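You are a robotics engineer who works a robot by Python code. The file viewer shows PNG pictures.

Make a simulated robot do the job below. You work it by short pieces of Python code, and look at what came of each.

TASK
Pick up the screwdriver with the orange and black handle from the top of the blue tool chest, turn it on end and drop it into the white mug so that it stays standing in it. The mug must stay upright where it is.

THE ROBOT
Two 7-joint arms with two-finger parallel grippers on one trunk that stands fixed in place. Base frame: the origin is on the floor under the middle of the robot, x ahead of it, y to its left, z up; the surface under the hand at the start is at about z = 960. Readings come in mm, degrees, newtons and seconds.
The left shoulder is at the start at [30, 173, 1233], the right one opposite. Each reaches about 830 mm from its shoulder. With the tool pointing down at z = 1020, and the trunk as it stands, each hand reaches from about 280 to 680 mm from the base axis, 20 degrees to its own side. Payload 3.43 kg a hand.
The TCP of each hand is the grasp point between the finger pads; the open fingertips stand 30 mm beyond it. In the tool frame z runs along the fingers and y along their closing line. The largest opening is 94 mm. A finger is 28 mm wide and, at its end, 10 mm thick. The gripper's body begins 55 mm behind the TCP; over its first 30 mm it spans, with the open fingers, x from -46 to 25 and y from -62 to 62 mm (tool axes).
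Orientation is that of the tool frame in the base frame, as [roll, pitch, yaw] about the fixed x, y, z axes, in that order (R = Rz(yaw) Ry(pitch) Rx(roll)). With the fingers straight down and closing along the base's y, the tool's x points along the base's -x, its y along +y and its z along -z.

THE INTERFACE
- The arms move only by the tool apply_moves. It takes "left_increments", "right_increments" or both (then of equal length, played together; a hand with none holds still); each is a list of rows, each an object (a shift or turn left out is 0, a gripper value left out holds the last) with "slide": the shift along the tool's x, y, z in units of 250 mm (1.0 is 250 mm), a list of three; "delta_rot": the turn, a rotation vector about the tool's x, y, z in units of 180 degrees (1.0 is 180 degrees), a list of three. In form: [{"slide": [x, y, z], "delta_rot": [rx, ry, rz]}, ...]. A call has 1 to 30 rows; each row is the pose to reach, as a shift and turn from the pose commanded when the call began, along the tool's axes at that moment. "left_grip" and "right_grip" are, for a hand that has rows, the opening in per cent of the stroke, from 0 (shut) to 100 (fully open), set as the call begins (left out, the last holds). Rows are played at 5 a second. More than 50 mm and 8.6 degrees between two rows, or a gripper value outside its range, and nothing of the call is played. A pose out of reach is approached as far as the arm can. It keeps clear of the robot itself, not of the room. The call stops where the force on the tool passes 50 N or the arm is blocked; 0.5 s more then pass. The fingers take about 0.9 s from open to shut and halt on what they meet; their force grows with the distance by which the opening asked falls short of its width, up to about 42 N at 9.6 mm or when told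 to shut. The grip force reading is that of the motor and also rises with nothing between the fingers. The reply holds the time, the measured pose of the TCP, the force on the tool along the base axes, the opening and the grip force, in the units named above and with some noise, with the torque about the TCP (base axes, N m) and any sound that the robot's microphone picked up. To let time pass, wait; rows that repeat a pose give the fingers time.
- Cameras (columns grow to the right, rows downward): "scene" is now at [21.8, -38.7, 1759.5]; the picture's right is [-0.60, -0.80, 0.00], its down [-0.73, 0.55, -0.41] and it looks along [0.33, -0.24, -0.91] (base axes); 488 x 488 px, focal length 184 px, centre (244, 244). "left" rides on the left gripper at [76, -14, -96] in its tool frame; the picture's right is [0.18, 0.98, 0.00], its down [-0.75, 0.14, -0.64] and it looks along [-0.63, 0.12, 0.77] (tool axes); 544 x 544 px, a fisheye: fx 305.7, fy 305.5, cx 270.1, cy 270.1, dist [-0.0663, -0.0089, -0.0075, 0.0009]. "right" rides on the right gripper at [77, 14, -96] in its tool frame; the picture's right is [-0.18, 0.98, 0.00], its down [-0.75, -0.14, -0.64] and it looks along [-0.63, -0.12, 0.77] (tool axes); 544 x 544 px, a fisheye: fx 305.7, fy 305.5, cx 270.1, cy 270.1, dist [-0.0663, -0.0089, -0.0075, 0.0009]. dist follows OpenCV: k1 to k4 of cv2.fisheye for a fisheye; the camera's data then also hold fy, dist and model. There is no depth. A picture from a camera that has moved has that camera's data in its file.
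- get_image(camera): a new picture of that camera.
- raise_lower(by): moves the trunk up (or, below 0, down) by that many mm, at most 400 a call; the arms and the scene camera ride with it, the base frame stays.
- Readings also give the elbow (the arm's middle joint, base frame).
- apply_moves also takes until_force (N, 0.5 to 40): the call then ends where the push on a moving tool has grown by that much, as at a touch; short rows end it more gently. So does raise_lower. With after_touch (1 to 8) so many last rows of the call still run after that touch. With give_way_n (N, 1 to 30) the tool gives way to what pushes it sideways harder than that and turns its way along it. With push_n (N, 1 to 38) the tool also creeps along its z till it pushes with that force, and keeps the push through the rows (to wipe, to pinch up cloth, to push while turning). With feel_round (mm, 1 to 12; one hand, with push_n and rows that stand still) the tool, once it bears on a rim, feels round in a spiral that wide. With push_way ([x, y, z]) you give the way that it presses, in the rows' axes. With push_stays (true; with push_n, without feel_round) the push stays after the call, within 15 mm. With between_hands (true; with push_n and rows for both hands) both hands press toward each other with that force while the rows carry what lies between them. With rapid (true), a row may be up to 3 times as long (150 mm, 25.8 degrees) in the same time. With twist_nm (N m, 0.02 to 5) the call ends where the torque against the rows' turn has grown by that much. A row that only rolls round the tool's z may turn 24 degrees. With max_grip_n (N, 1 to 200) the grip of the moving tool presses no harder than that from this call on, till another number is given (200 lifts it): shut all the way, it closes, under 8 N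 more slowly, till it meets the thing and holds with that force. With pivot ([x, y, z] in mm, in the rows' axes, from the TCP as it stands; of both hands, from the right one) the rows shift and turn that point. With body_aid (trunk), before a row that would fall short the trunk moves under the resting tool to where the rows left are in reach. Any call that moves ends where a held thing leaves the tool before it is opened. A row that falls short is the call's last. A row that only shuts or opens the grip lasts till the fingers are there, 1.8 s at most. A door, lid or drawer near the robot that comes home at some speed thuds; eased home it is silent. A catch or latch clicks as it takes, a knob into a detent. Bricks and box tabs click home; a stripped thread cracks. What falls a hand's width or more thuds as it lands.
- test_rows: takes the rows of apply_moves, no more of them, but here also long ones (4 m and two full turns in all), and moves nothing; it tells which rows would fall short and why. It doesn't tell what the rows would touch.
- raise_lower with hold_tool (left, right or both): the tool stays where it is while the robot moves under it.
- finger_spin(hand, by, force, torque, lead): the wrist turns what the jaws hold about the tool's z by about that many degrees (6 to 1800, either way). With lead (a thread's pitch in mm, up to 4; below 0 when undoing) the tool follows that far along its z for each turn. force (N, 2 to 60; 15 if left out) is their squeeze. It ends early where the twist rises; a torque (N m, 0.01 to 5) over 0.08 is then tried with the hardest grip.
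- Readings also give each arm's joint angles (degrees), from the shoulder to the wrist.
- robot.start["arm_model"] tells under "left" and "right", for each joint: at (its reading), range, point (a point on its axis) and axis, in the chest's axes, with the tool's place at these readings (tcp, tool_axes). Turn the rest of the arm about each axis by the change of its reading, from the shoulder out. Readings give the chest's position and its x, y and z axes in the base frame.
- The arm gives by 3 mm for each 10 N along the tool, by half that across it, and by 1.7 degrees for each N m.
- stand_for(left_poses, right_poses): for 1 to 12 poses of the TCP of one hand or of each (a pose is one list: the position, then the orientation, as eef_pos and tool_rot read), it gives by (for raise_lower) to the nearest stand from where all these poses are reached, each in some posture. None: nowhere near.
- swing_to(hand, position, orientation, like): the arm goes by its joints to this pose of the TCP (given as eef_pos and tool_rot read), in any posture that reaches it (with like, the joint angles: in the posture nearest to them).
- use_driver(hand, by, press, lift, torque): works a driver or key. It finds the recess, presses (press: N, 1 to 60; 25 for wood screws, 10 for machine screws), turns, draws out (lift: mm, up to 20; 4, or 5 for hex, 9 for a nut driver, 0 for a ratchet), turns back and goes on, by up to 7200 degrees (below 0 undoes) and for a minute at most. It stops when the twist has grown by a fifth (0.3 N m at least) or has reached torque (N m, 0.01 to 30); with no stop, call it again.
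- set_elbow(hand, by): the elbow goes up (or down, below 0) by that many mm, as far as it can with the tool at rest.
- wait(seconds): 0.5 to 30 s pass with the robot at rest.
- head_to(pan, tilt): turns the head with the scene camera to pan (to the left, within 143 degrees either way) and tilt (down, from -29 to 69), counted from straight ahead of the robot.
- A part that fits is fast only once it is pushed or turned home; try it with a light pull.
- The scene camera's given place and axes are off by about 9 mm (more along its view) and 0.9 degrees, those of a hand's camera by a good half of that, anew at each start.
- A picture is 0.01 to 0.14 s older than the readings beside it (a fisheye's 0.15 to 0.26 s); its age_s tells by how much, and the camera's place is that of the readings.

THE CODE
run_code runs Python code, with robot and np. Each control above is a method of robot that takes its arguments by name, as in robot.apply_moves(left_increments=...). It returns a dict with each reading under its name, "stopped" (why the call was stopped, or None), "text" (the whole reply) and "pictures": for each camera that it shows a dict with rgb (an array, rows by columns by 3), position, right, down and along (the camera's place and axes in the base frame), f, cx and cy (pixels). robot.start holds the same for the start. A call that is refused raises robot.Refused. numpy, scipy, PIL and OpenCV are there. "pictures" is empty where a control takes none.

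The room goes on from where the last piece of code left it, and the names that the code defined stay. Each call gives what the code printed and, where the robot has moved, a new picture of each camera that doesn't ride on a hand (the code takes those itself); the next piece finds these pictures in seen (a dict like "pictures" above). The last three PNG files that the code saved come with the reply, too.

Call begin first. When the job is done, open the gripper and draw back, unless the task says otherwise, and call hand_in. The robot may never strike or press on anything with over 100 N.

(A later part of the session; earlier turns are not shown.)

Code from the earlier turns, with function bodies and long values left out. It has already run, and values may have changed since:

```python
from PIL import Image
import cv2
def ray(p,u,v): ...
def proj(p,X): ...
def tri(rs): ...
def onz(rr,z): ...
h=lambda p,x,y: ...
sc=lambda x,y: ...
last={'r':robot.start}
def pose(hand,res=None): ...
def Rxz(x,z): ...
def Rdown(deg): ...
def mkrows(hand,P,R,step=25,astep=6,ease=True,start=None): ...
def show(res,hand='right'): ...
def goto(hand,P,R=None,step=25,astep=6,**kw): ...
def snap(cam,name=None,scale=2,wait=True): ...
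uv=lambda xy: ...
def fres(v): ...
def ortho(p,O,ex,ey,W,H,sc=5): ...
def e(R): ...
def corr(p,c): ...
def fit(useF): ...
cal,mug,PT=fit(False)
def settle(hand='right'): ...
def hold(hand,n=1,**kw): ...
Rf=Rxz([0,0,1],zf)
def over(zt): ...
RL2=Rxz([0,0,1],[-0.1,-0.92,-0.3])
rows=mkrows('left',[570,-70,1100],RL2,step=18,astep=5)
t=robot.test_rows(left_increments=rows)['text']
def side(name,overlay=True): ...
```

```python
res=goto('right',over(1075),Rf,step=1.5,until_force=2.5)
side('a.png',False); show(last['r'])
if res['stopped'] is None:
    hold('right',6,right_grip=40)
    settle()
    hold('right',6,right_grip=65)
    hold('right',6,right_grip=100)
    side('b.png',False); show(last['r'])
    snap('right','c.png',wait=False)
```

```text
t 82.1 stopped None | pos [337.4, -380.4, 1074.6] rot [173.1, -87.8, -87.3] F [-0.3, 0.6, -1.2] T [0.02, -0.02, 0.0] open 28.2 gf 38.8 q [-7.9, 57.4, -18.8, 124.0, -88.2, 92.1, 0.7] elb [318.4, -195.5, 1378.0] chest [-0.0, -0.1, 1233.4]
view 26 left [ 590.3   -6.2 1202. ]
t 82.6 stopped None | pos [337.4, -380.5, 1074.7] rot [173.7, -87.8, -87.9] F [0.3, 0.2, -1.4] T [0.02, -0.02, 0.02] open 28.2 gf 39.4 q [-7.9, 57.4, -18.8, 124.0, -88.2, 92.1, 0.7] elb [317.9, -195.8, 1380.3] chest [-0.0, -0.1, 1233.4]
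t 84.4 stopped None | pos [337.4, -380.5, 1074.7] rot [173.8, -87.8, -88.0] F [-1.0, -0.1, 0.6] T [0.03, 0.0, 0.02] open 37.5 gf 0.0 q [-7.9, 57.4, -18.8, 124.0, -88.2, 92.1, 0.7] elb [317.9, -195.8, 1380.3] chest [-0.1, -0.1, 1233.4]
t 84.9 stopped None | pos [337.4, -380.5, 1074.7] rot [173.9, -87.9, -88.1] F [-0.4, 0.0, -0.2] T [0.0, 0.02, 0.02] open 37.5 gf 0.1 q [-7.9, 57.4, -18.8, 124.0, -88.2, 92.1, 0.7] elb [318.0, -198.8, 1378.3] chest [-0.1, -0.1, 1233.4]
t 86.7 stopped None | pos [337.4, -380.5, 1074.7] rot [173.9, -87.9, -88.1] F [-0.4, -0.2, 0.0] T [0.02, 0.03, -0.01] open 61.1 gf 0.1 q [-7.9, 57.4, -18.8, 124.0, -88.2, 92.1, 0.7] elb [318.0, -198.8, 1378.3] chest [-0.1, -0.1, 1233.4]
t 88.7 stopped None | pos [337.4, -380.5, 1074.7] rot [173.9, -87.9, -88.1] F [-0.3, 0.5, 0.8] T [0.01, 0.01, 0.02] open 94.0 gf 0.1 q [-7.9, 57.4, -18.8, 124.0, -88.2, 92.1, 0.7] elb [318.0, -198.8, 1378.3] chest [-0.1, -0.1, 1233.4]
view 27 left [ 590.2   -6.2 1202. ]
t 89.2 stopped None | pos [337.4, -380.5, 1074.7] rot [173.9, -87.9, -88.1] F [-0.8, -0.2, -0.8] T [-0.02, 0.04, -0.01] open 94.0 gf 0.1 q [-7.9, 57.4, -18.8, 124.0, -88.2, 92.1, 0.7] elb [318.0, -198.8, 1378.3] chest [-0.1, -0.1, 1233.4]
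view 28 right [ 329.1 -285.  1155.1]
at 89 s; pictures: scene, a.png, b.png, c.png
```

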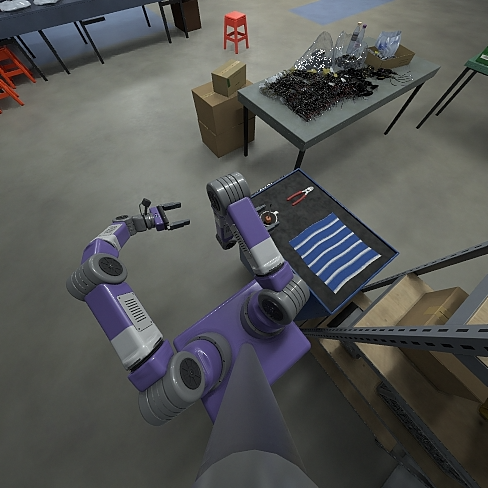

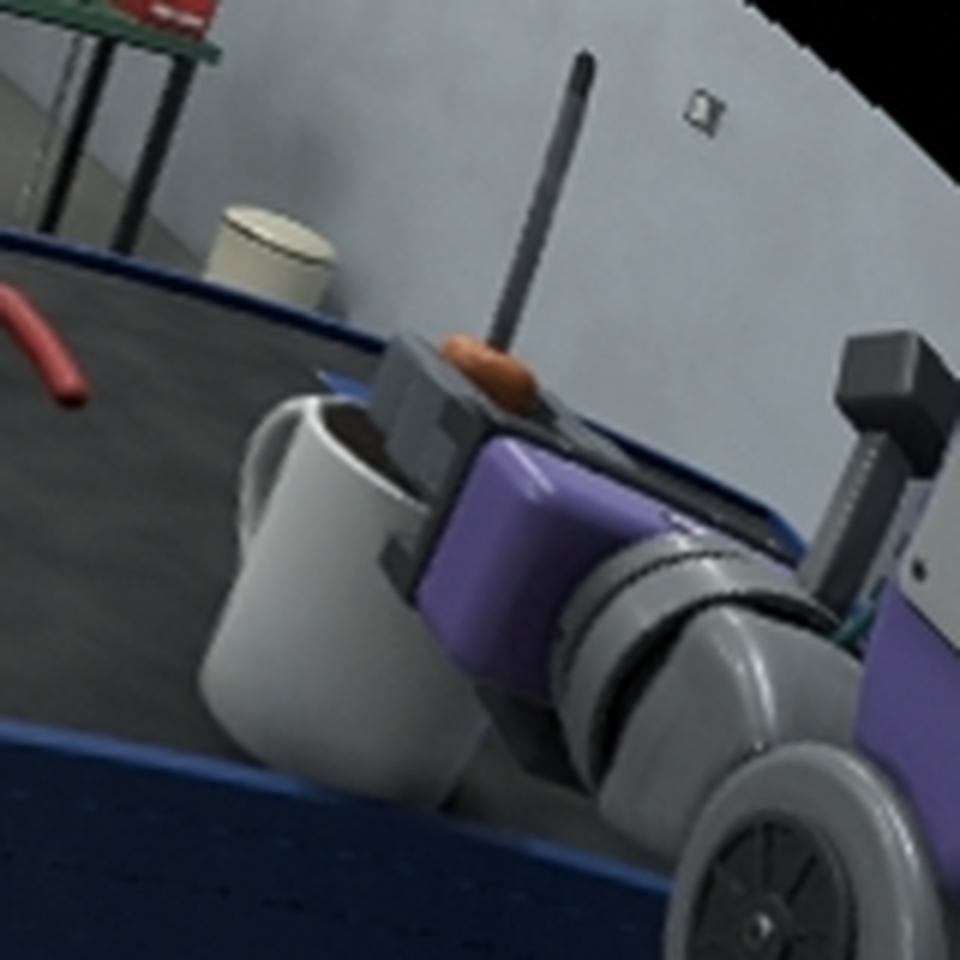

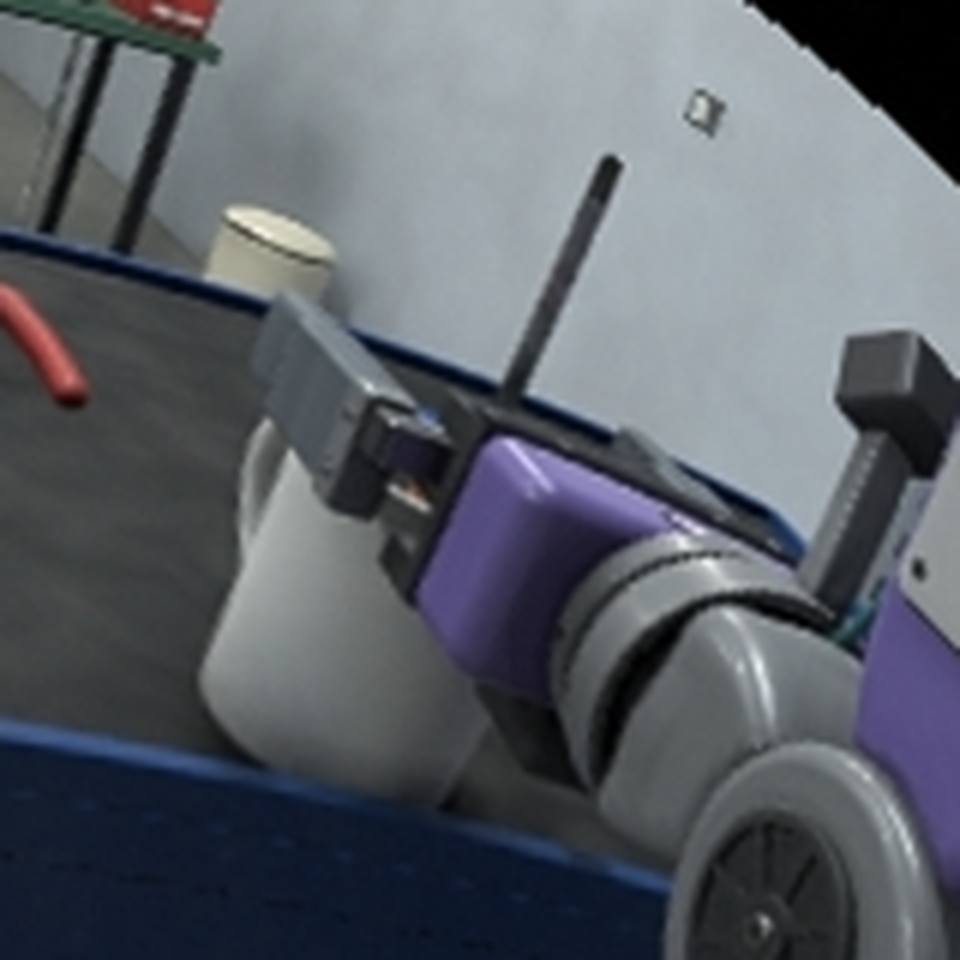

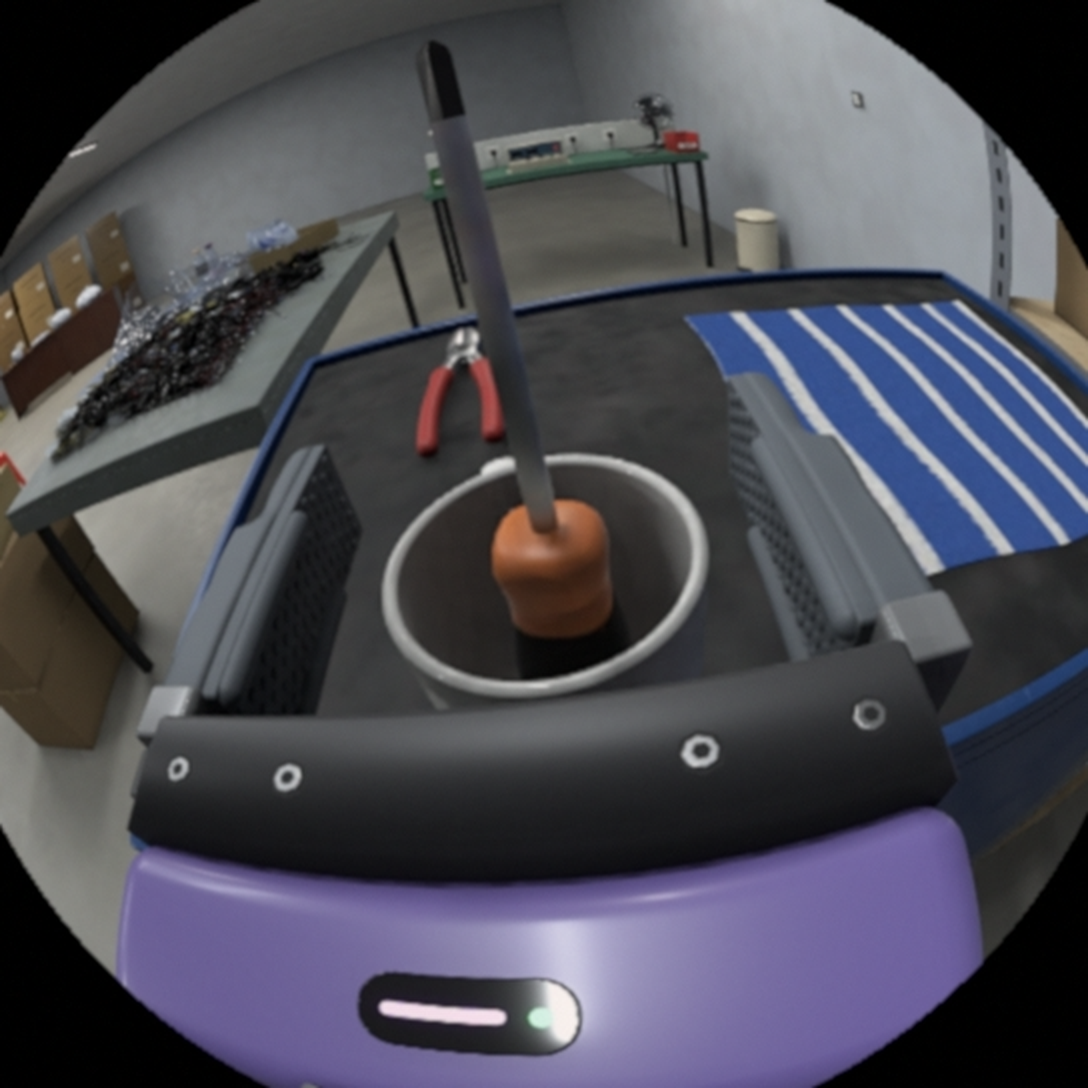

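```python
P,R=pose('right')
T=P-95*R[:,2]+[0,0,30]
print(robot.test_rows(right_increments=mkrows('right',T,None,step=8))['text'])
goto('right',T,None,step=8)
settle()
P,R=pose('right')
goto('right',P+[0,15,70],None,step=12)
pa=snap('right')
last['r']=robot.wait(seconds=8); show(last['r'])
pb=snap('right','a.png'); side('b.png',False)
print('change',np.abs(cv2.GaussianBlur(pa['rgb'].astype(float),(0,0),1.5)-cv2.GaussianBlur(pb['rgb'].astype(float),(0,0),1.5)).max())
q=corr(pb,cal); im=np.array(Image.open('a.png'))
t=np.linspace(0,2*np.pi,30)
for u,v in proj(q,np.stack([mug[0]+mug[3]*np.cos(t),mug[1]+mug[3]*np.sin(t),mug[2]+0*t],1)): cv2.circle(im,(int(u*2+.5),int(v*2+.5)),2,(255,0,0),-1)
for n in('pl1','pl2','cloth'):
    u,v=proj(q,PT[n])[0]; cv2.circle(im,(int(u*2+.5),int(v*2+.5)),3,(0,255,0),-1)
Image.fromarray(im).save('a.png')
```

```text
every row is in reach
t 92.3 stopped None | pos [342.6, -284.3, 1107.8] rot [174.7, -87.8, -88.8] F [0.2, 0.2, 0.3] T [0.03, -0.01, -0.02] open 94.0 gf 0.1 q [-18.3, 56.3, -11.3, 122.7, -74.4, 99.2, -2.9] elb [303.8, -147.4, 1402.4] chest [-0.1, -0.2, 1233.4]
t 92.8 stopped None | pos [342.6, -284.3, 1107.8] rot [174.0, -87.7, -88.1] F [-0.7, 0.2, -0.9] T [0.02, 0.02, -0.01] open 94.0 gf 0.0 q [-18.3, 56.3, -11.3, 122.6, -74.4, 99.2, -2.9] elb [303.8, -147.4, 1402.4] chest [-0.1, -0.2, 1233.4]
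t 94.4 stopped None | pos [343.0, -271.0, 1179.3] rot [173.6, -87.8, -87.8] F [0.2, 0.3, -1.1] T [0.01, -0.01, -0.02] open 94.0 gf 0.0 q [-29.3, 45.7, -17.0, 125.5, -70.6, 99.9, -12.7] elb [256.6, -135.1, 1463.0] chest [-0.1, -0.0, 1232.9]
view 29 right [ 335.  -176.  1259.1]
t 102.9 stopped None | pos [343.2, -271.2, 1178.8] rot [173.8, -87.8, -88.0] F [-0.3, -0.3, 0.2] T [-0.01, 0.0, 0.03] open 94.0 gf 0.0 q [-29.2, 45.8, -17.0, 125.5, -70.7, 100.0, -12.6] elb [256.6, -135.1, 1463.0] chest [-0.1, -0.1, 1232.9]
view 30 right [ 334.9 -176.1 1259. ]
view 31 left [ 590.2   -6.2 1202. ]
change 22.705533738534392
at 104 s; pictures: scene, b.png, a.png
```

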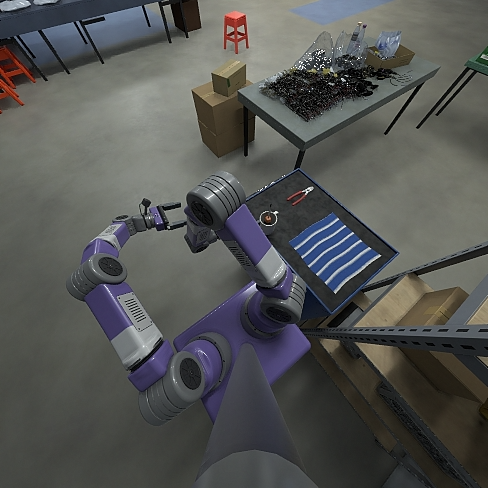

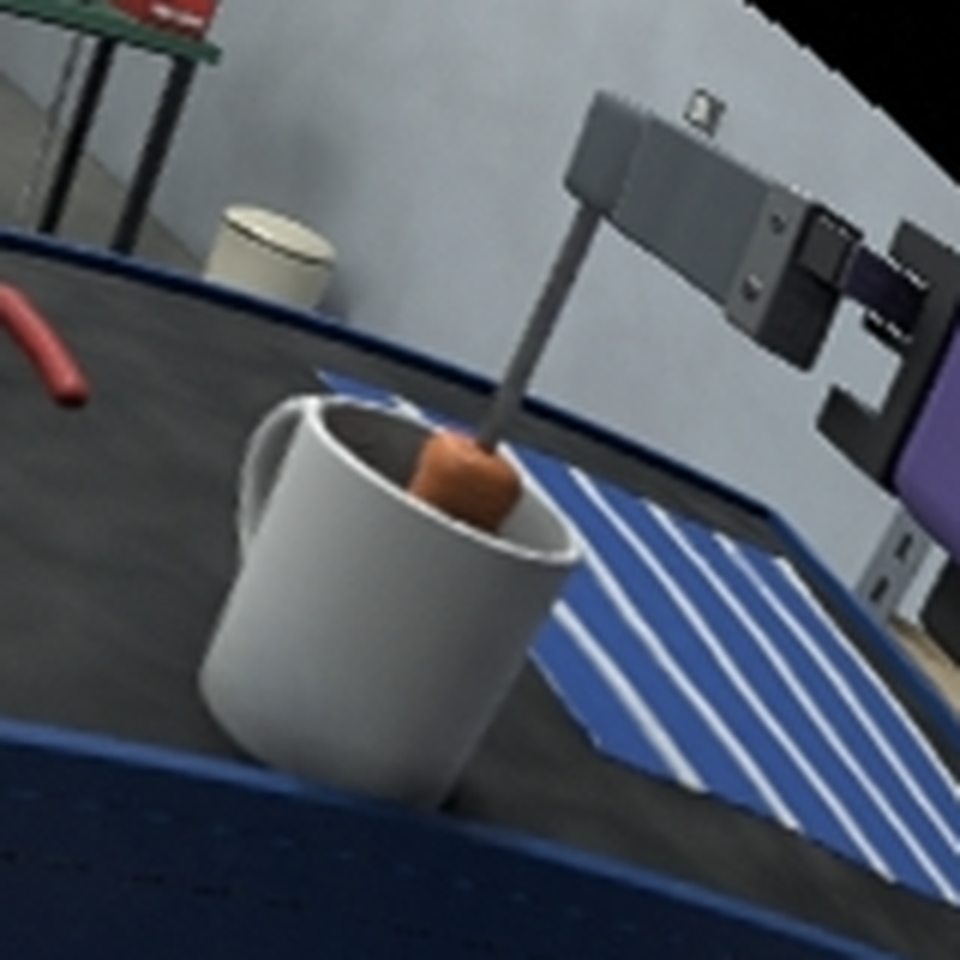

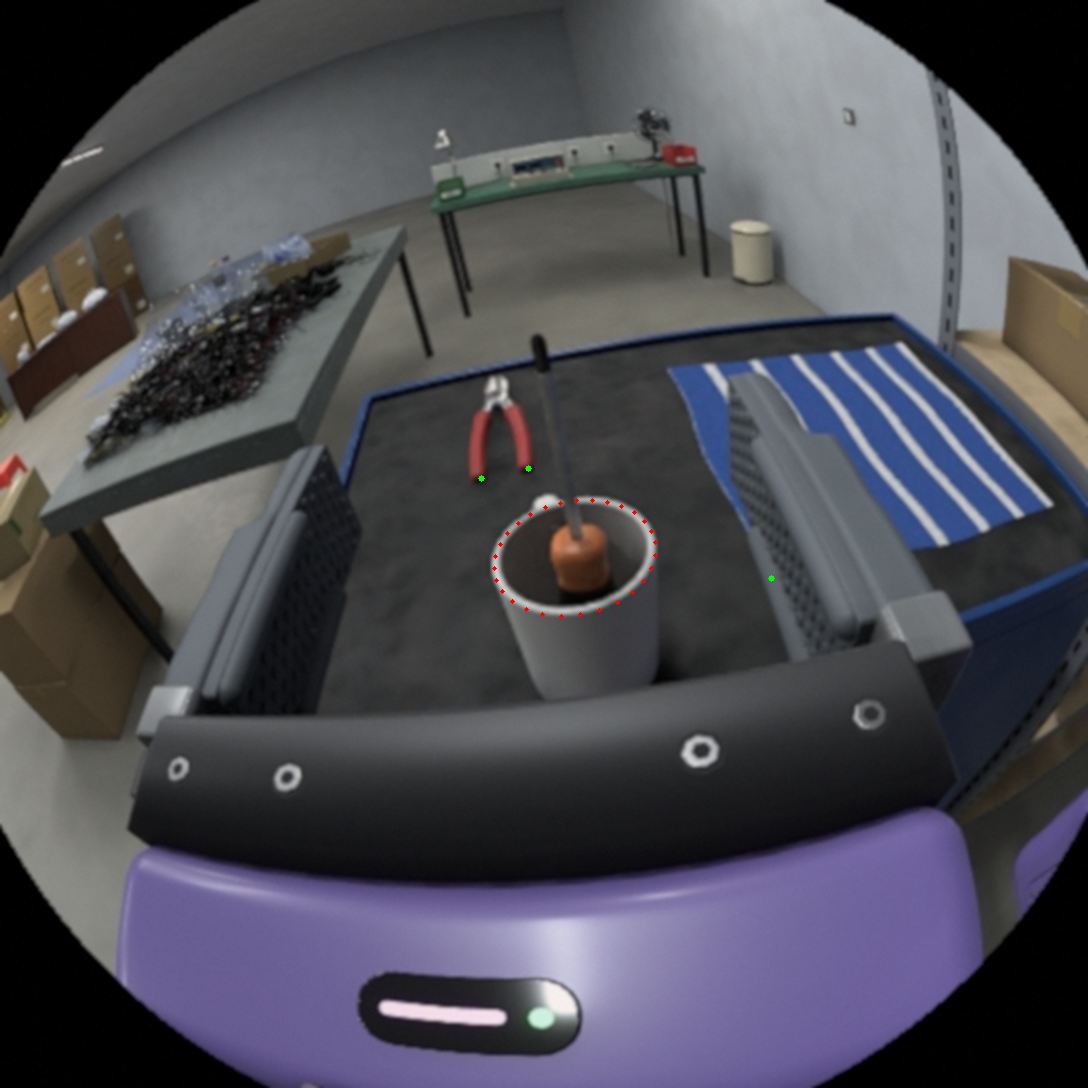

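```python
P,R=pose('right')
T=P+[10,40,70]
t=robot.test_rows(right_increments=mkrows('right',T,None,step=12))['text'];print(t)
if 'every row' in t: goto('right',T,None,step=12)
last['r']=robot.wait(seconds=3); show(last['r'])
side('b.png',False); snap('right','a.png',wait=False)
```

```text
every row is in reach
t 105.8 stopped None | pos [353.9, -231.1, 1248.5] rot [174.7, -87.7, -88.8] F [0.2, 0.0, -0.1] T [-0.02, 0.0, -0.02] open 94.0 gf 0.1 q [-45.7, 41.0, -26.9, 120.4, -64.9, 102.3, -26.8] elb [206.5, -104.8, 1496.4] chest [-0.1, -0.0, 1233.1]
t 108.8 stopped None | pos [353.5, -231.1, 1248.1] rot [174.1, -87.8, -88.2] F [0.4, -0.4, 0.6] T [0.02, 0.01, -0.03] open 94.0 gf 0.1 q [-45.7, 41.0, -26.9, 120.5, -64.9, 102.4, -26.7] elb [206.5, -104.8, 1496.4] chest [-0.1, -0.1, 1233.1]
view 32 left [ 590.2   -6.2 1202. ]
view 33 right [ 345.8 -135.4 1328.7]
at 109 s; pictures: scene, b.png, a.png
```

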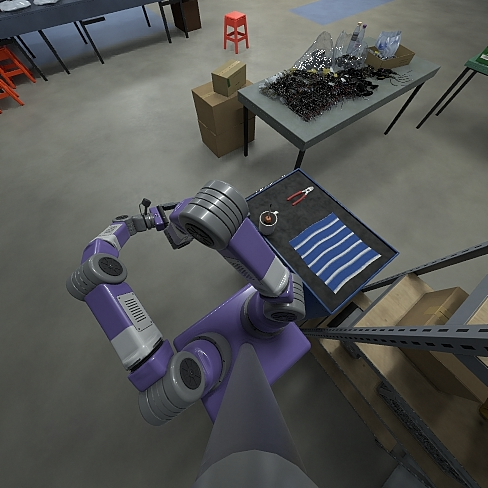

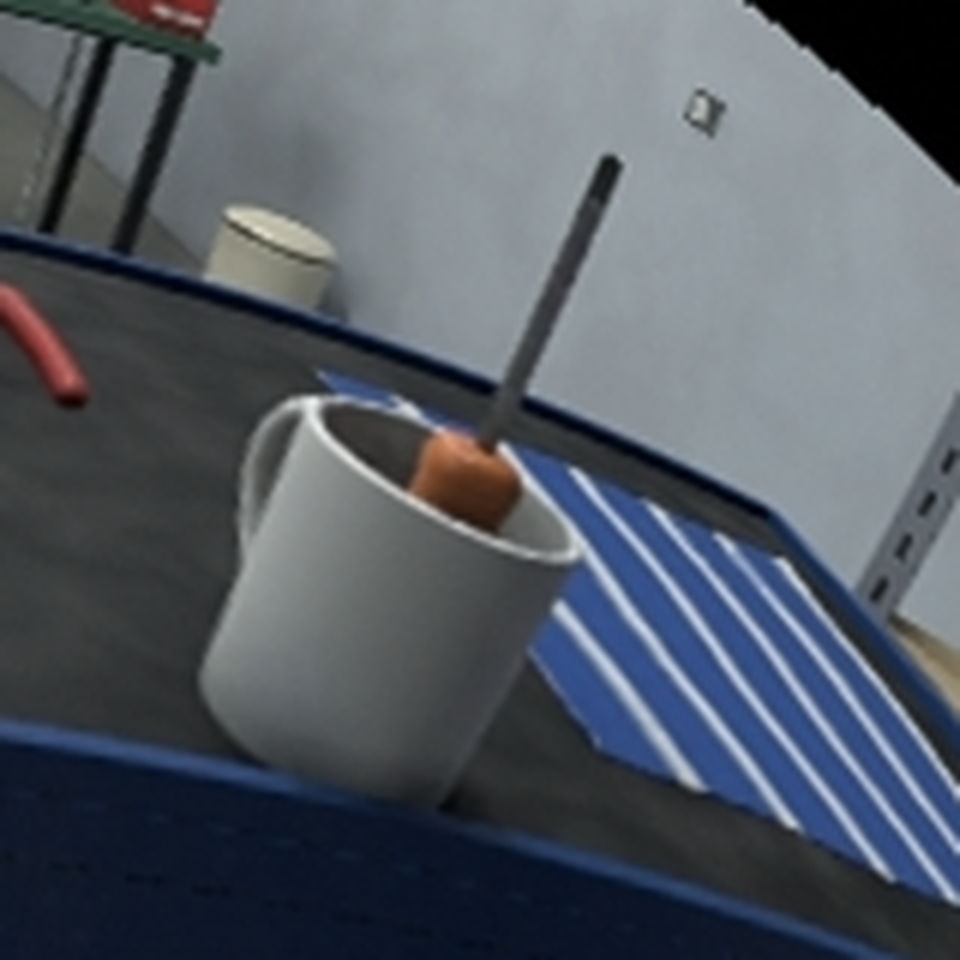

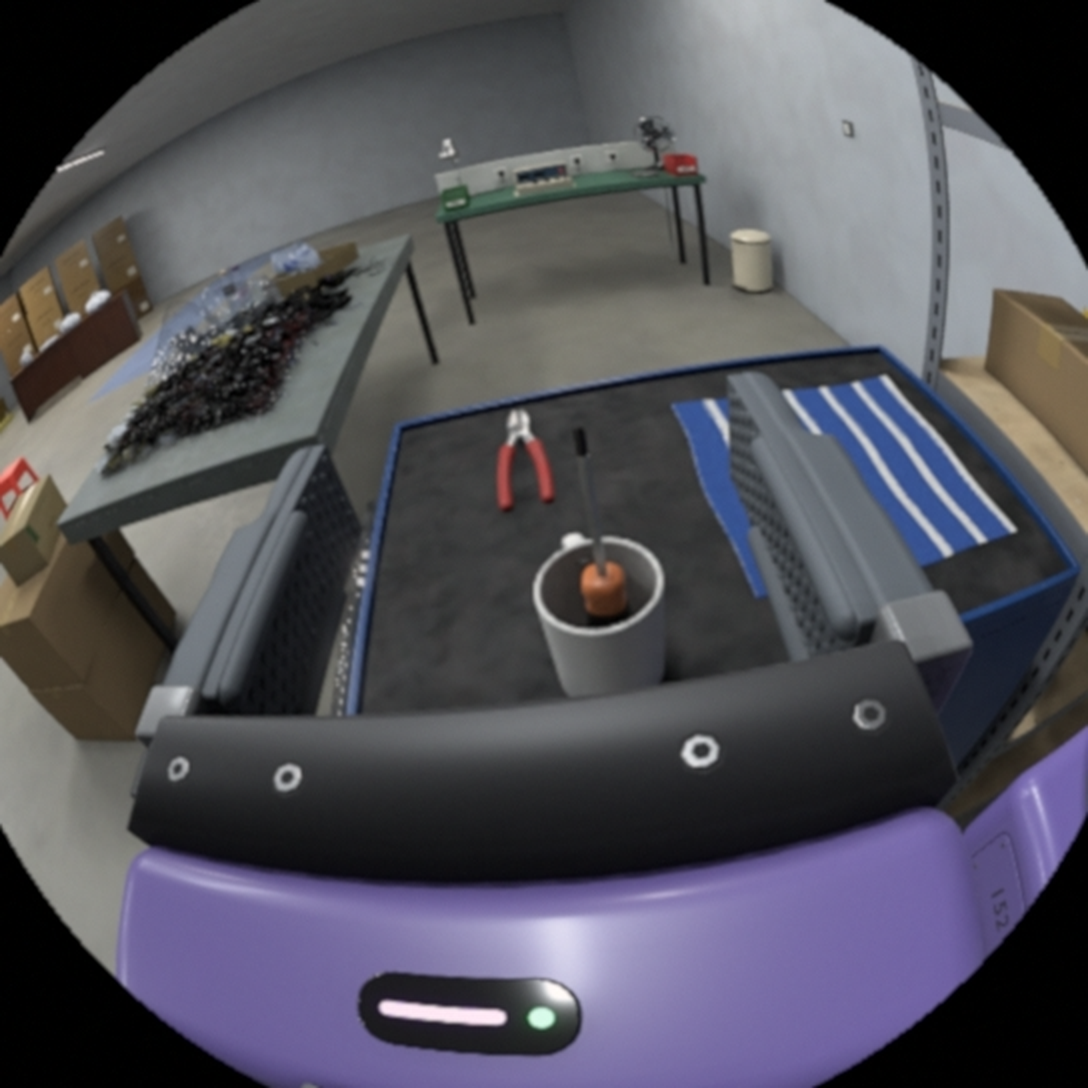

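Request:
hand_in()

```text
Handed in.
```

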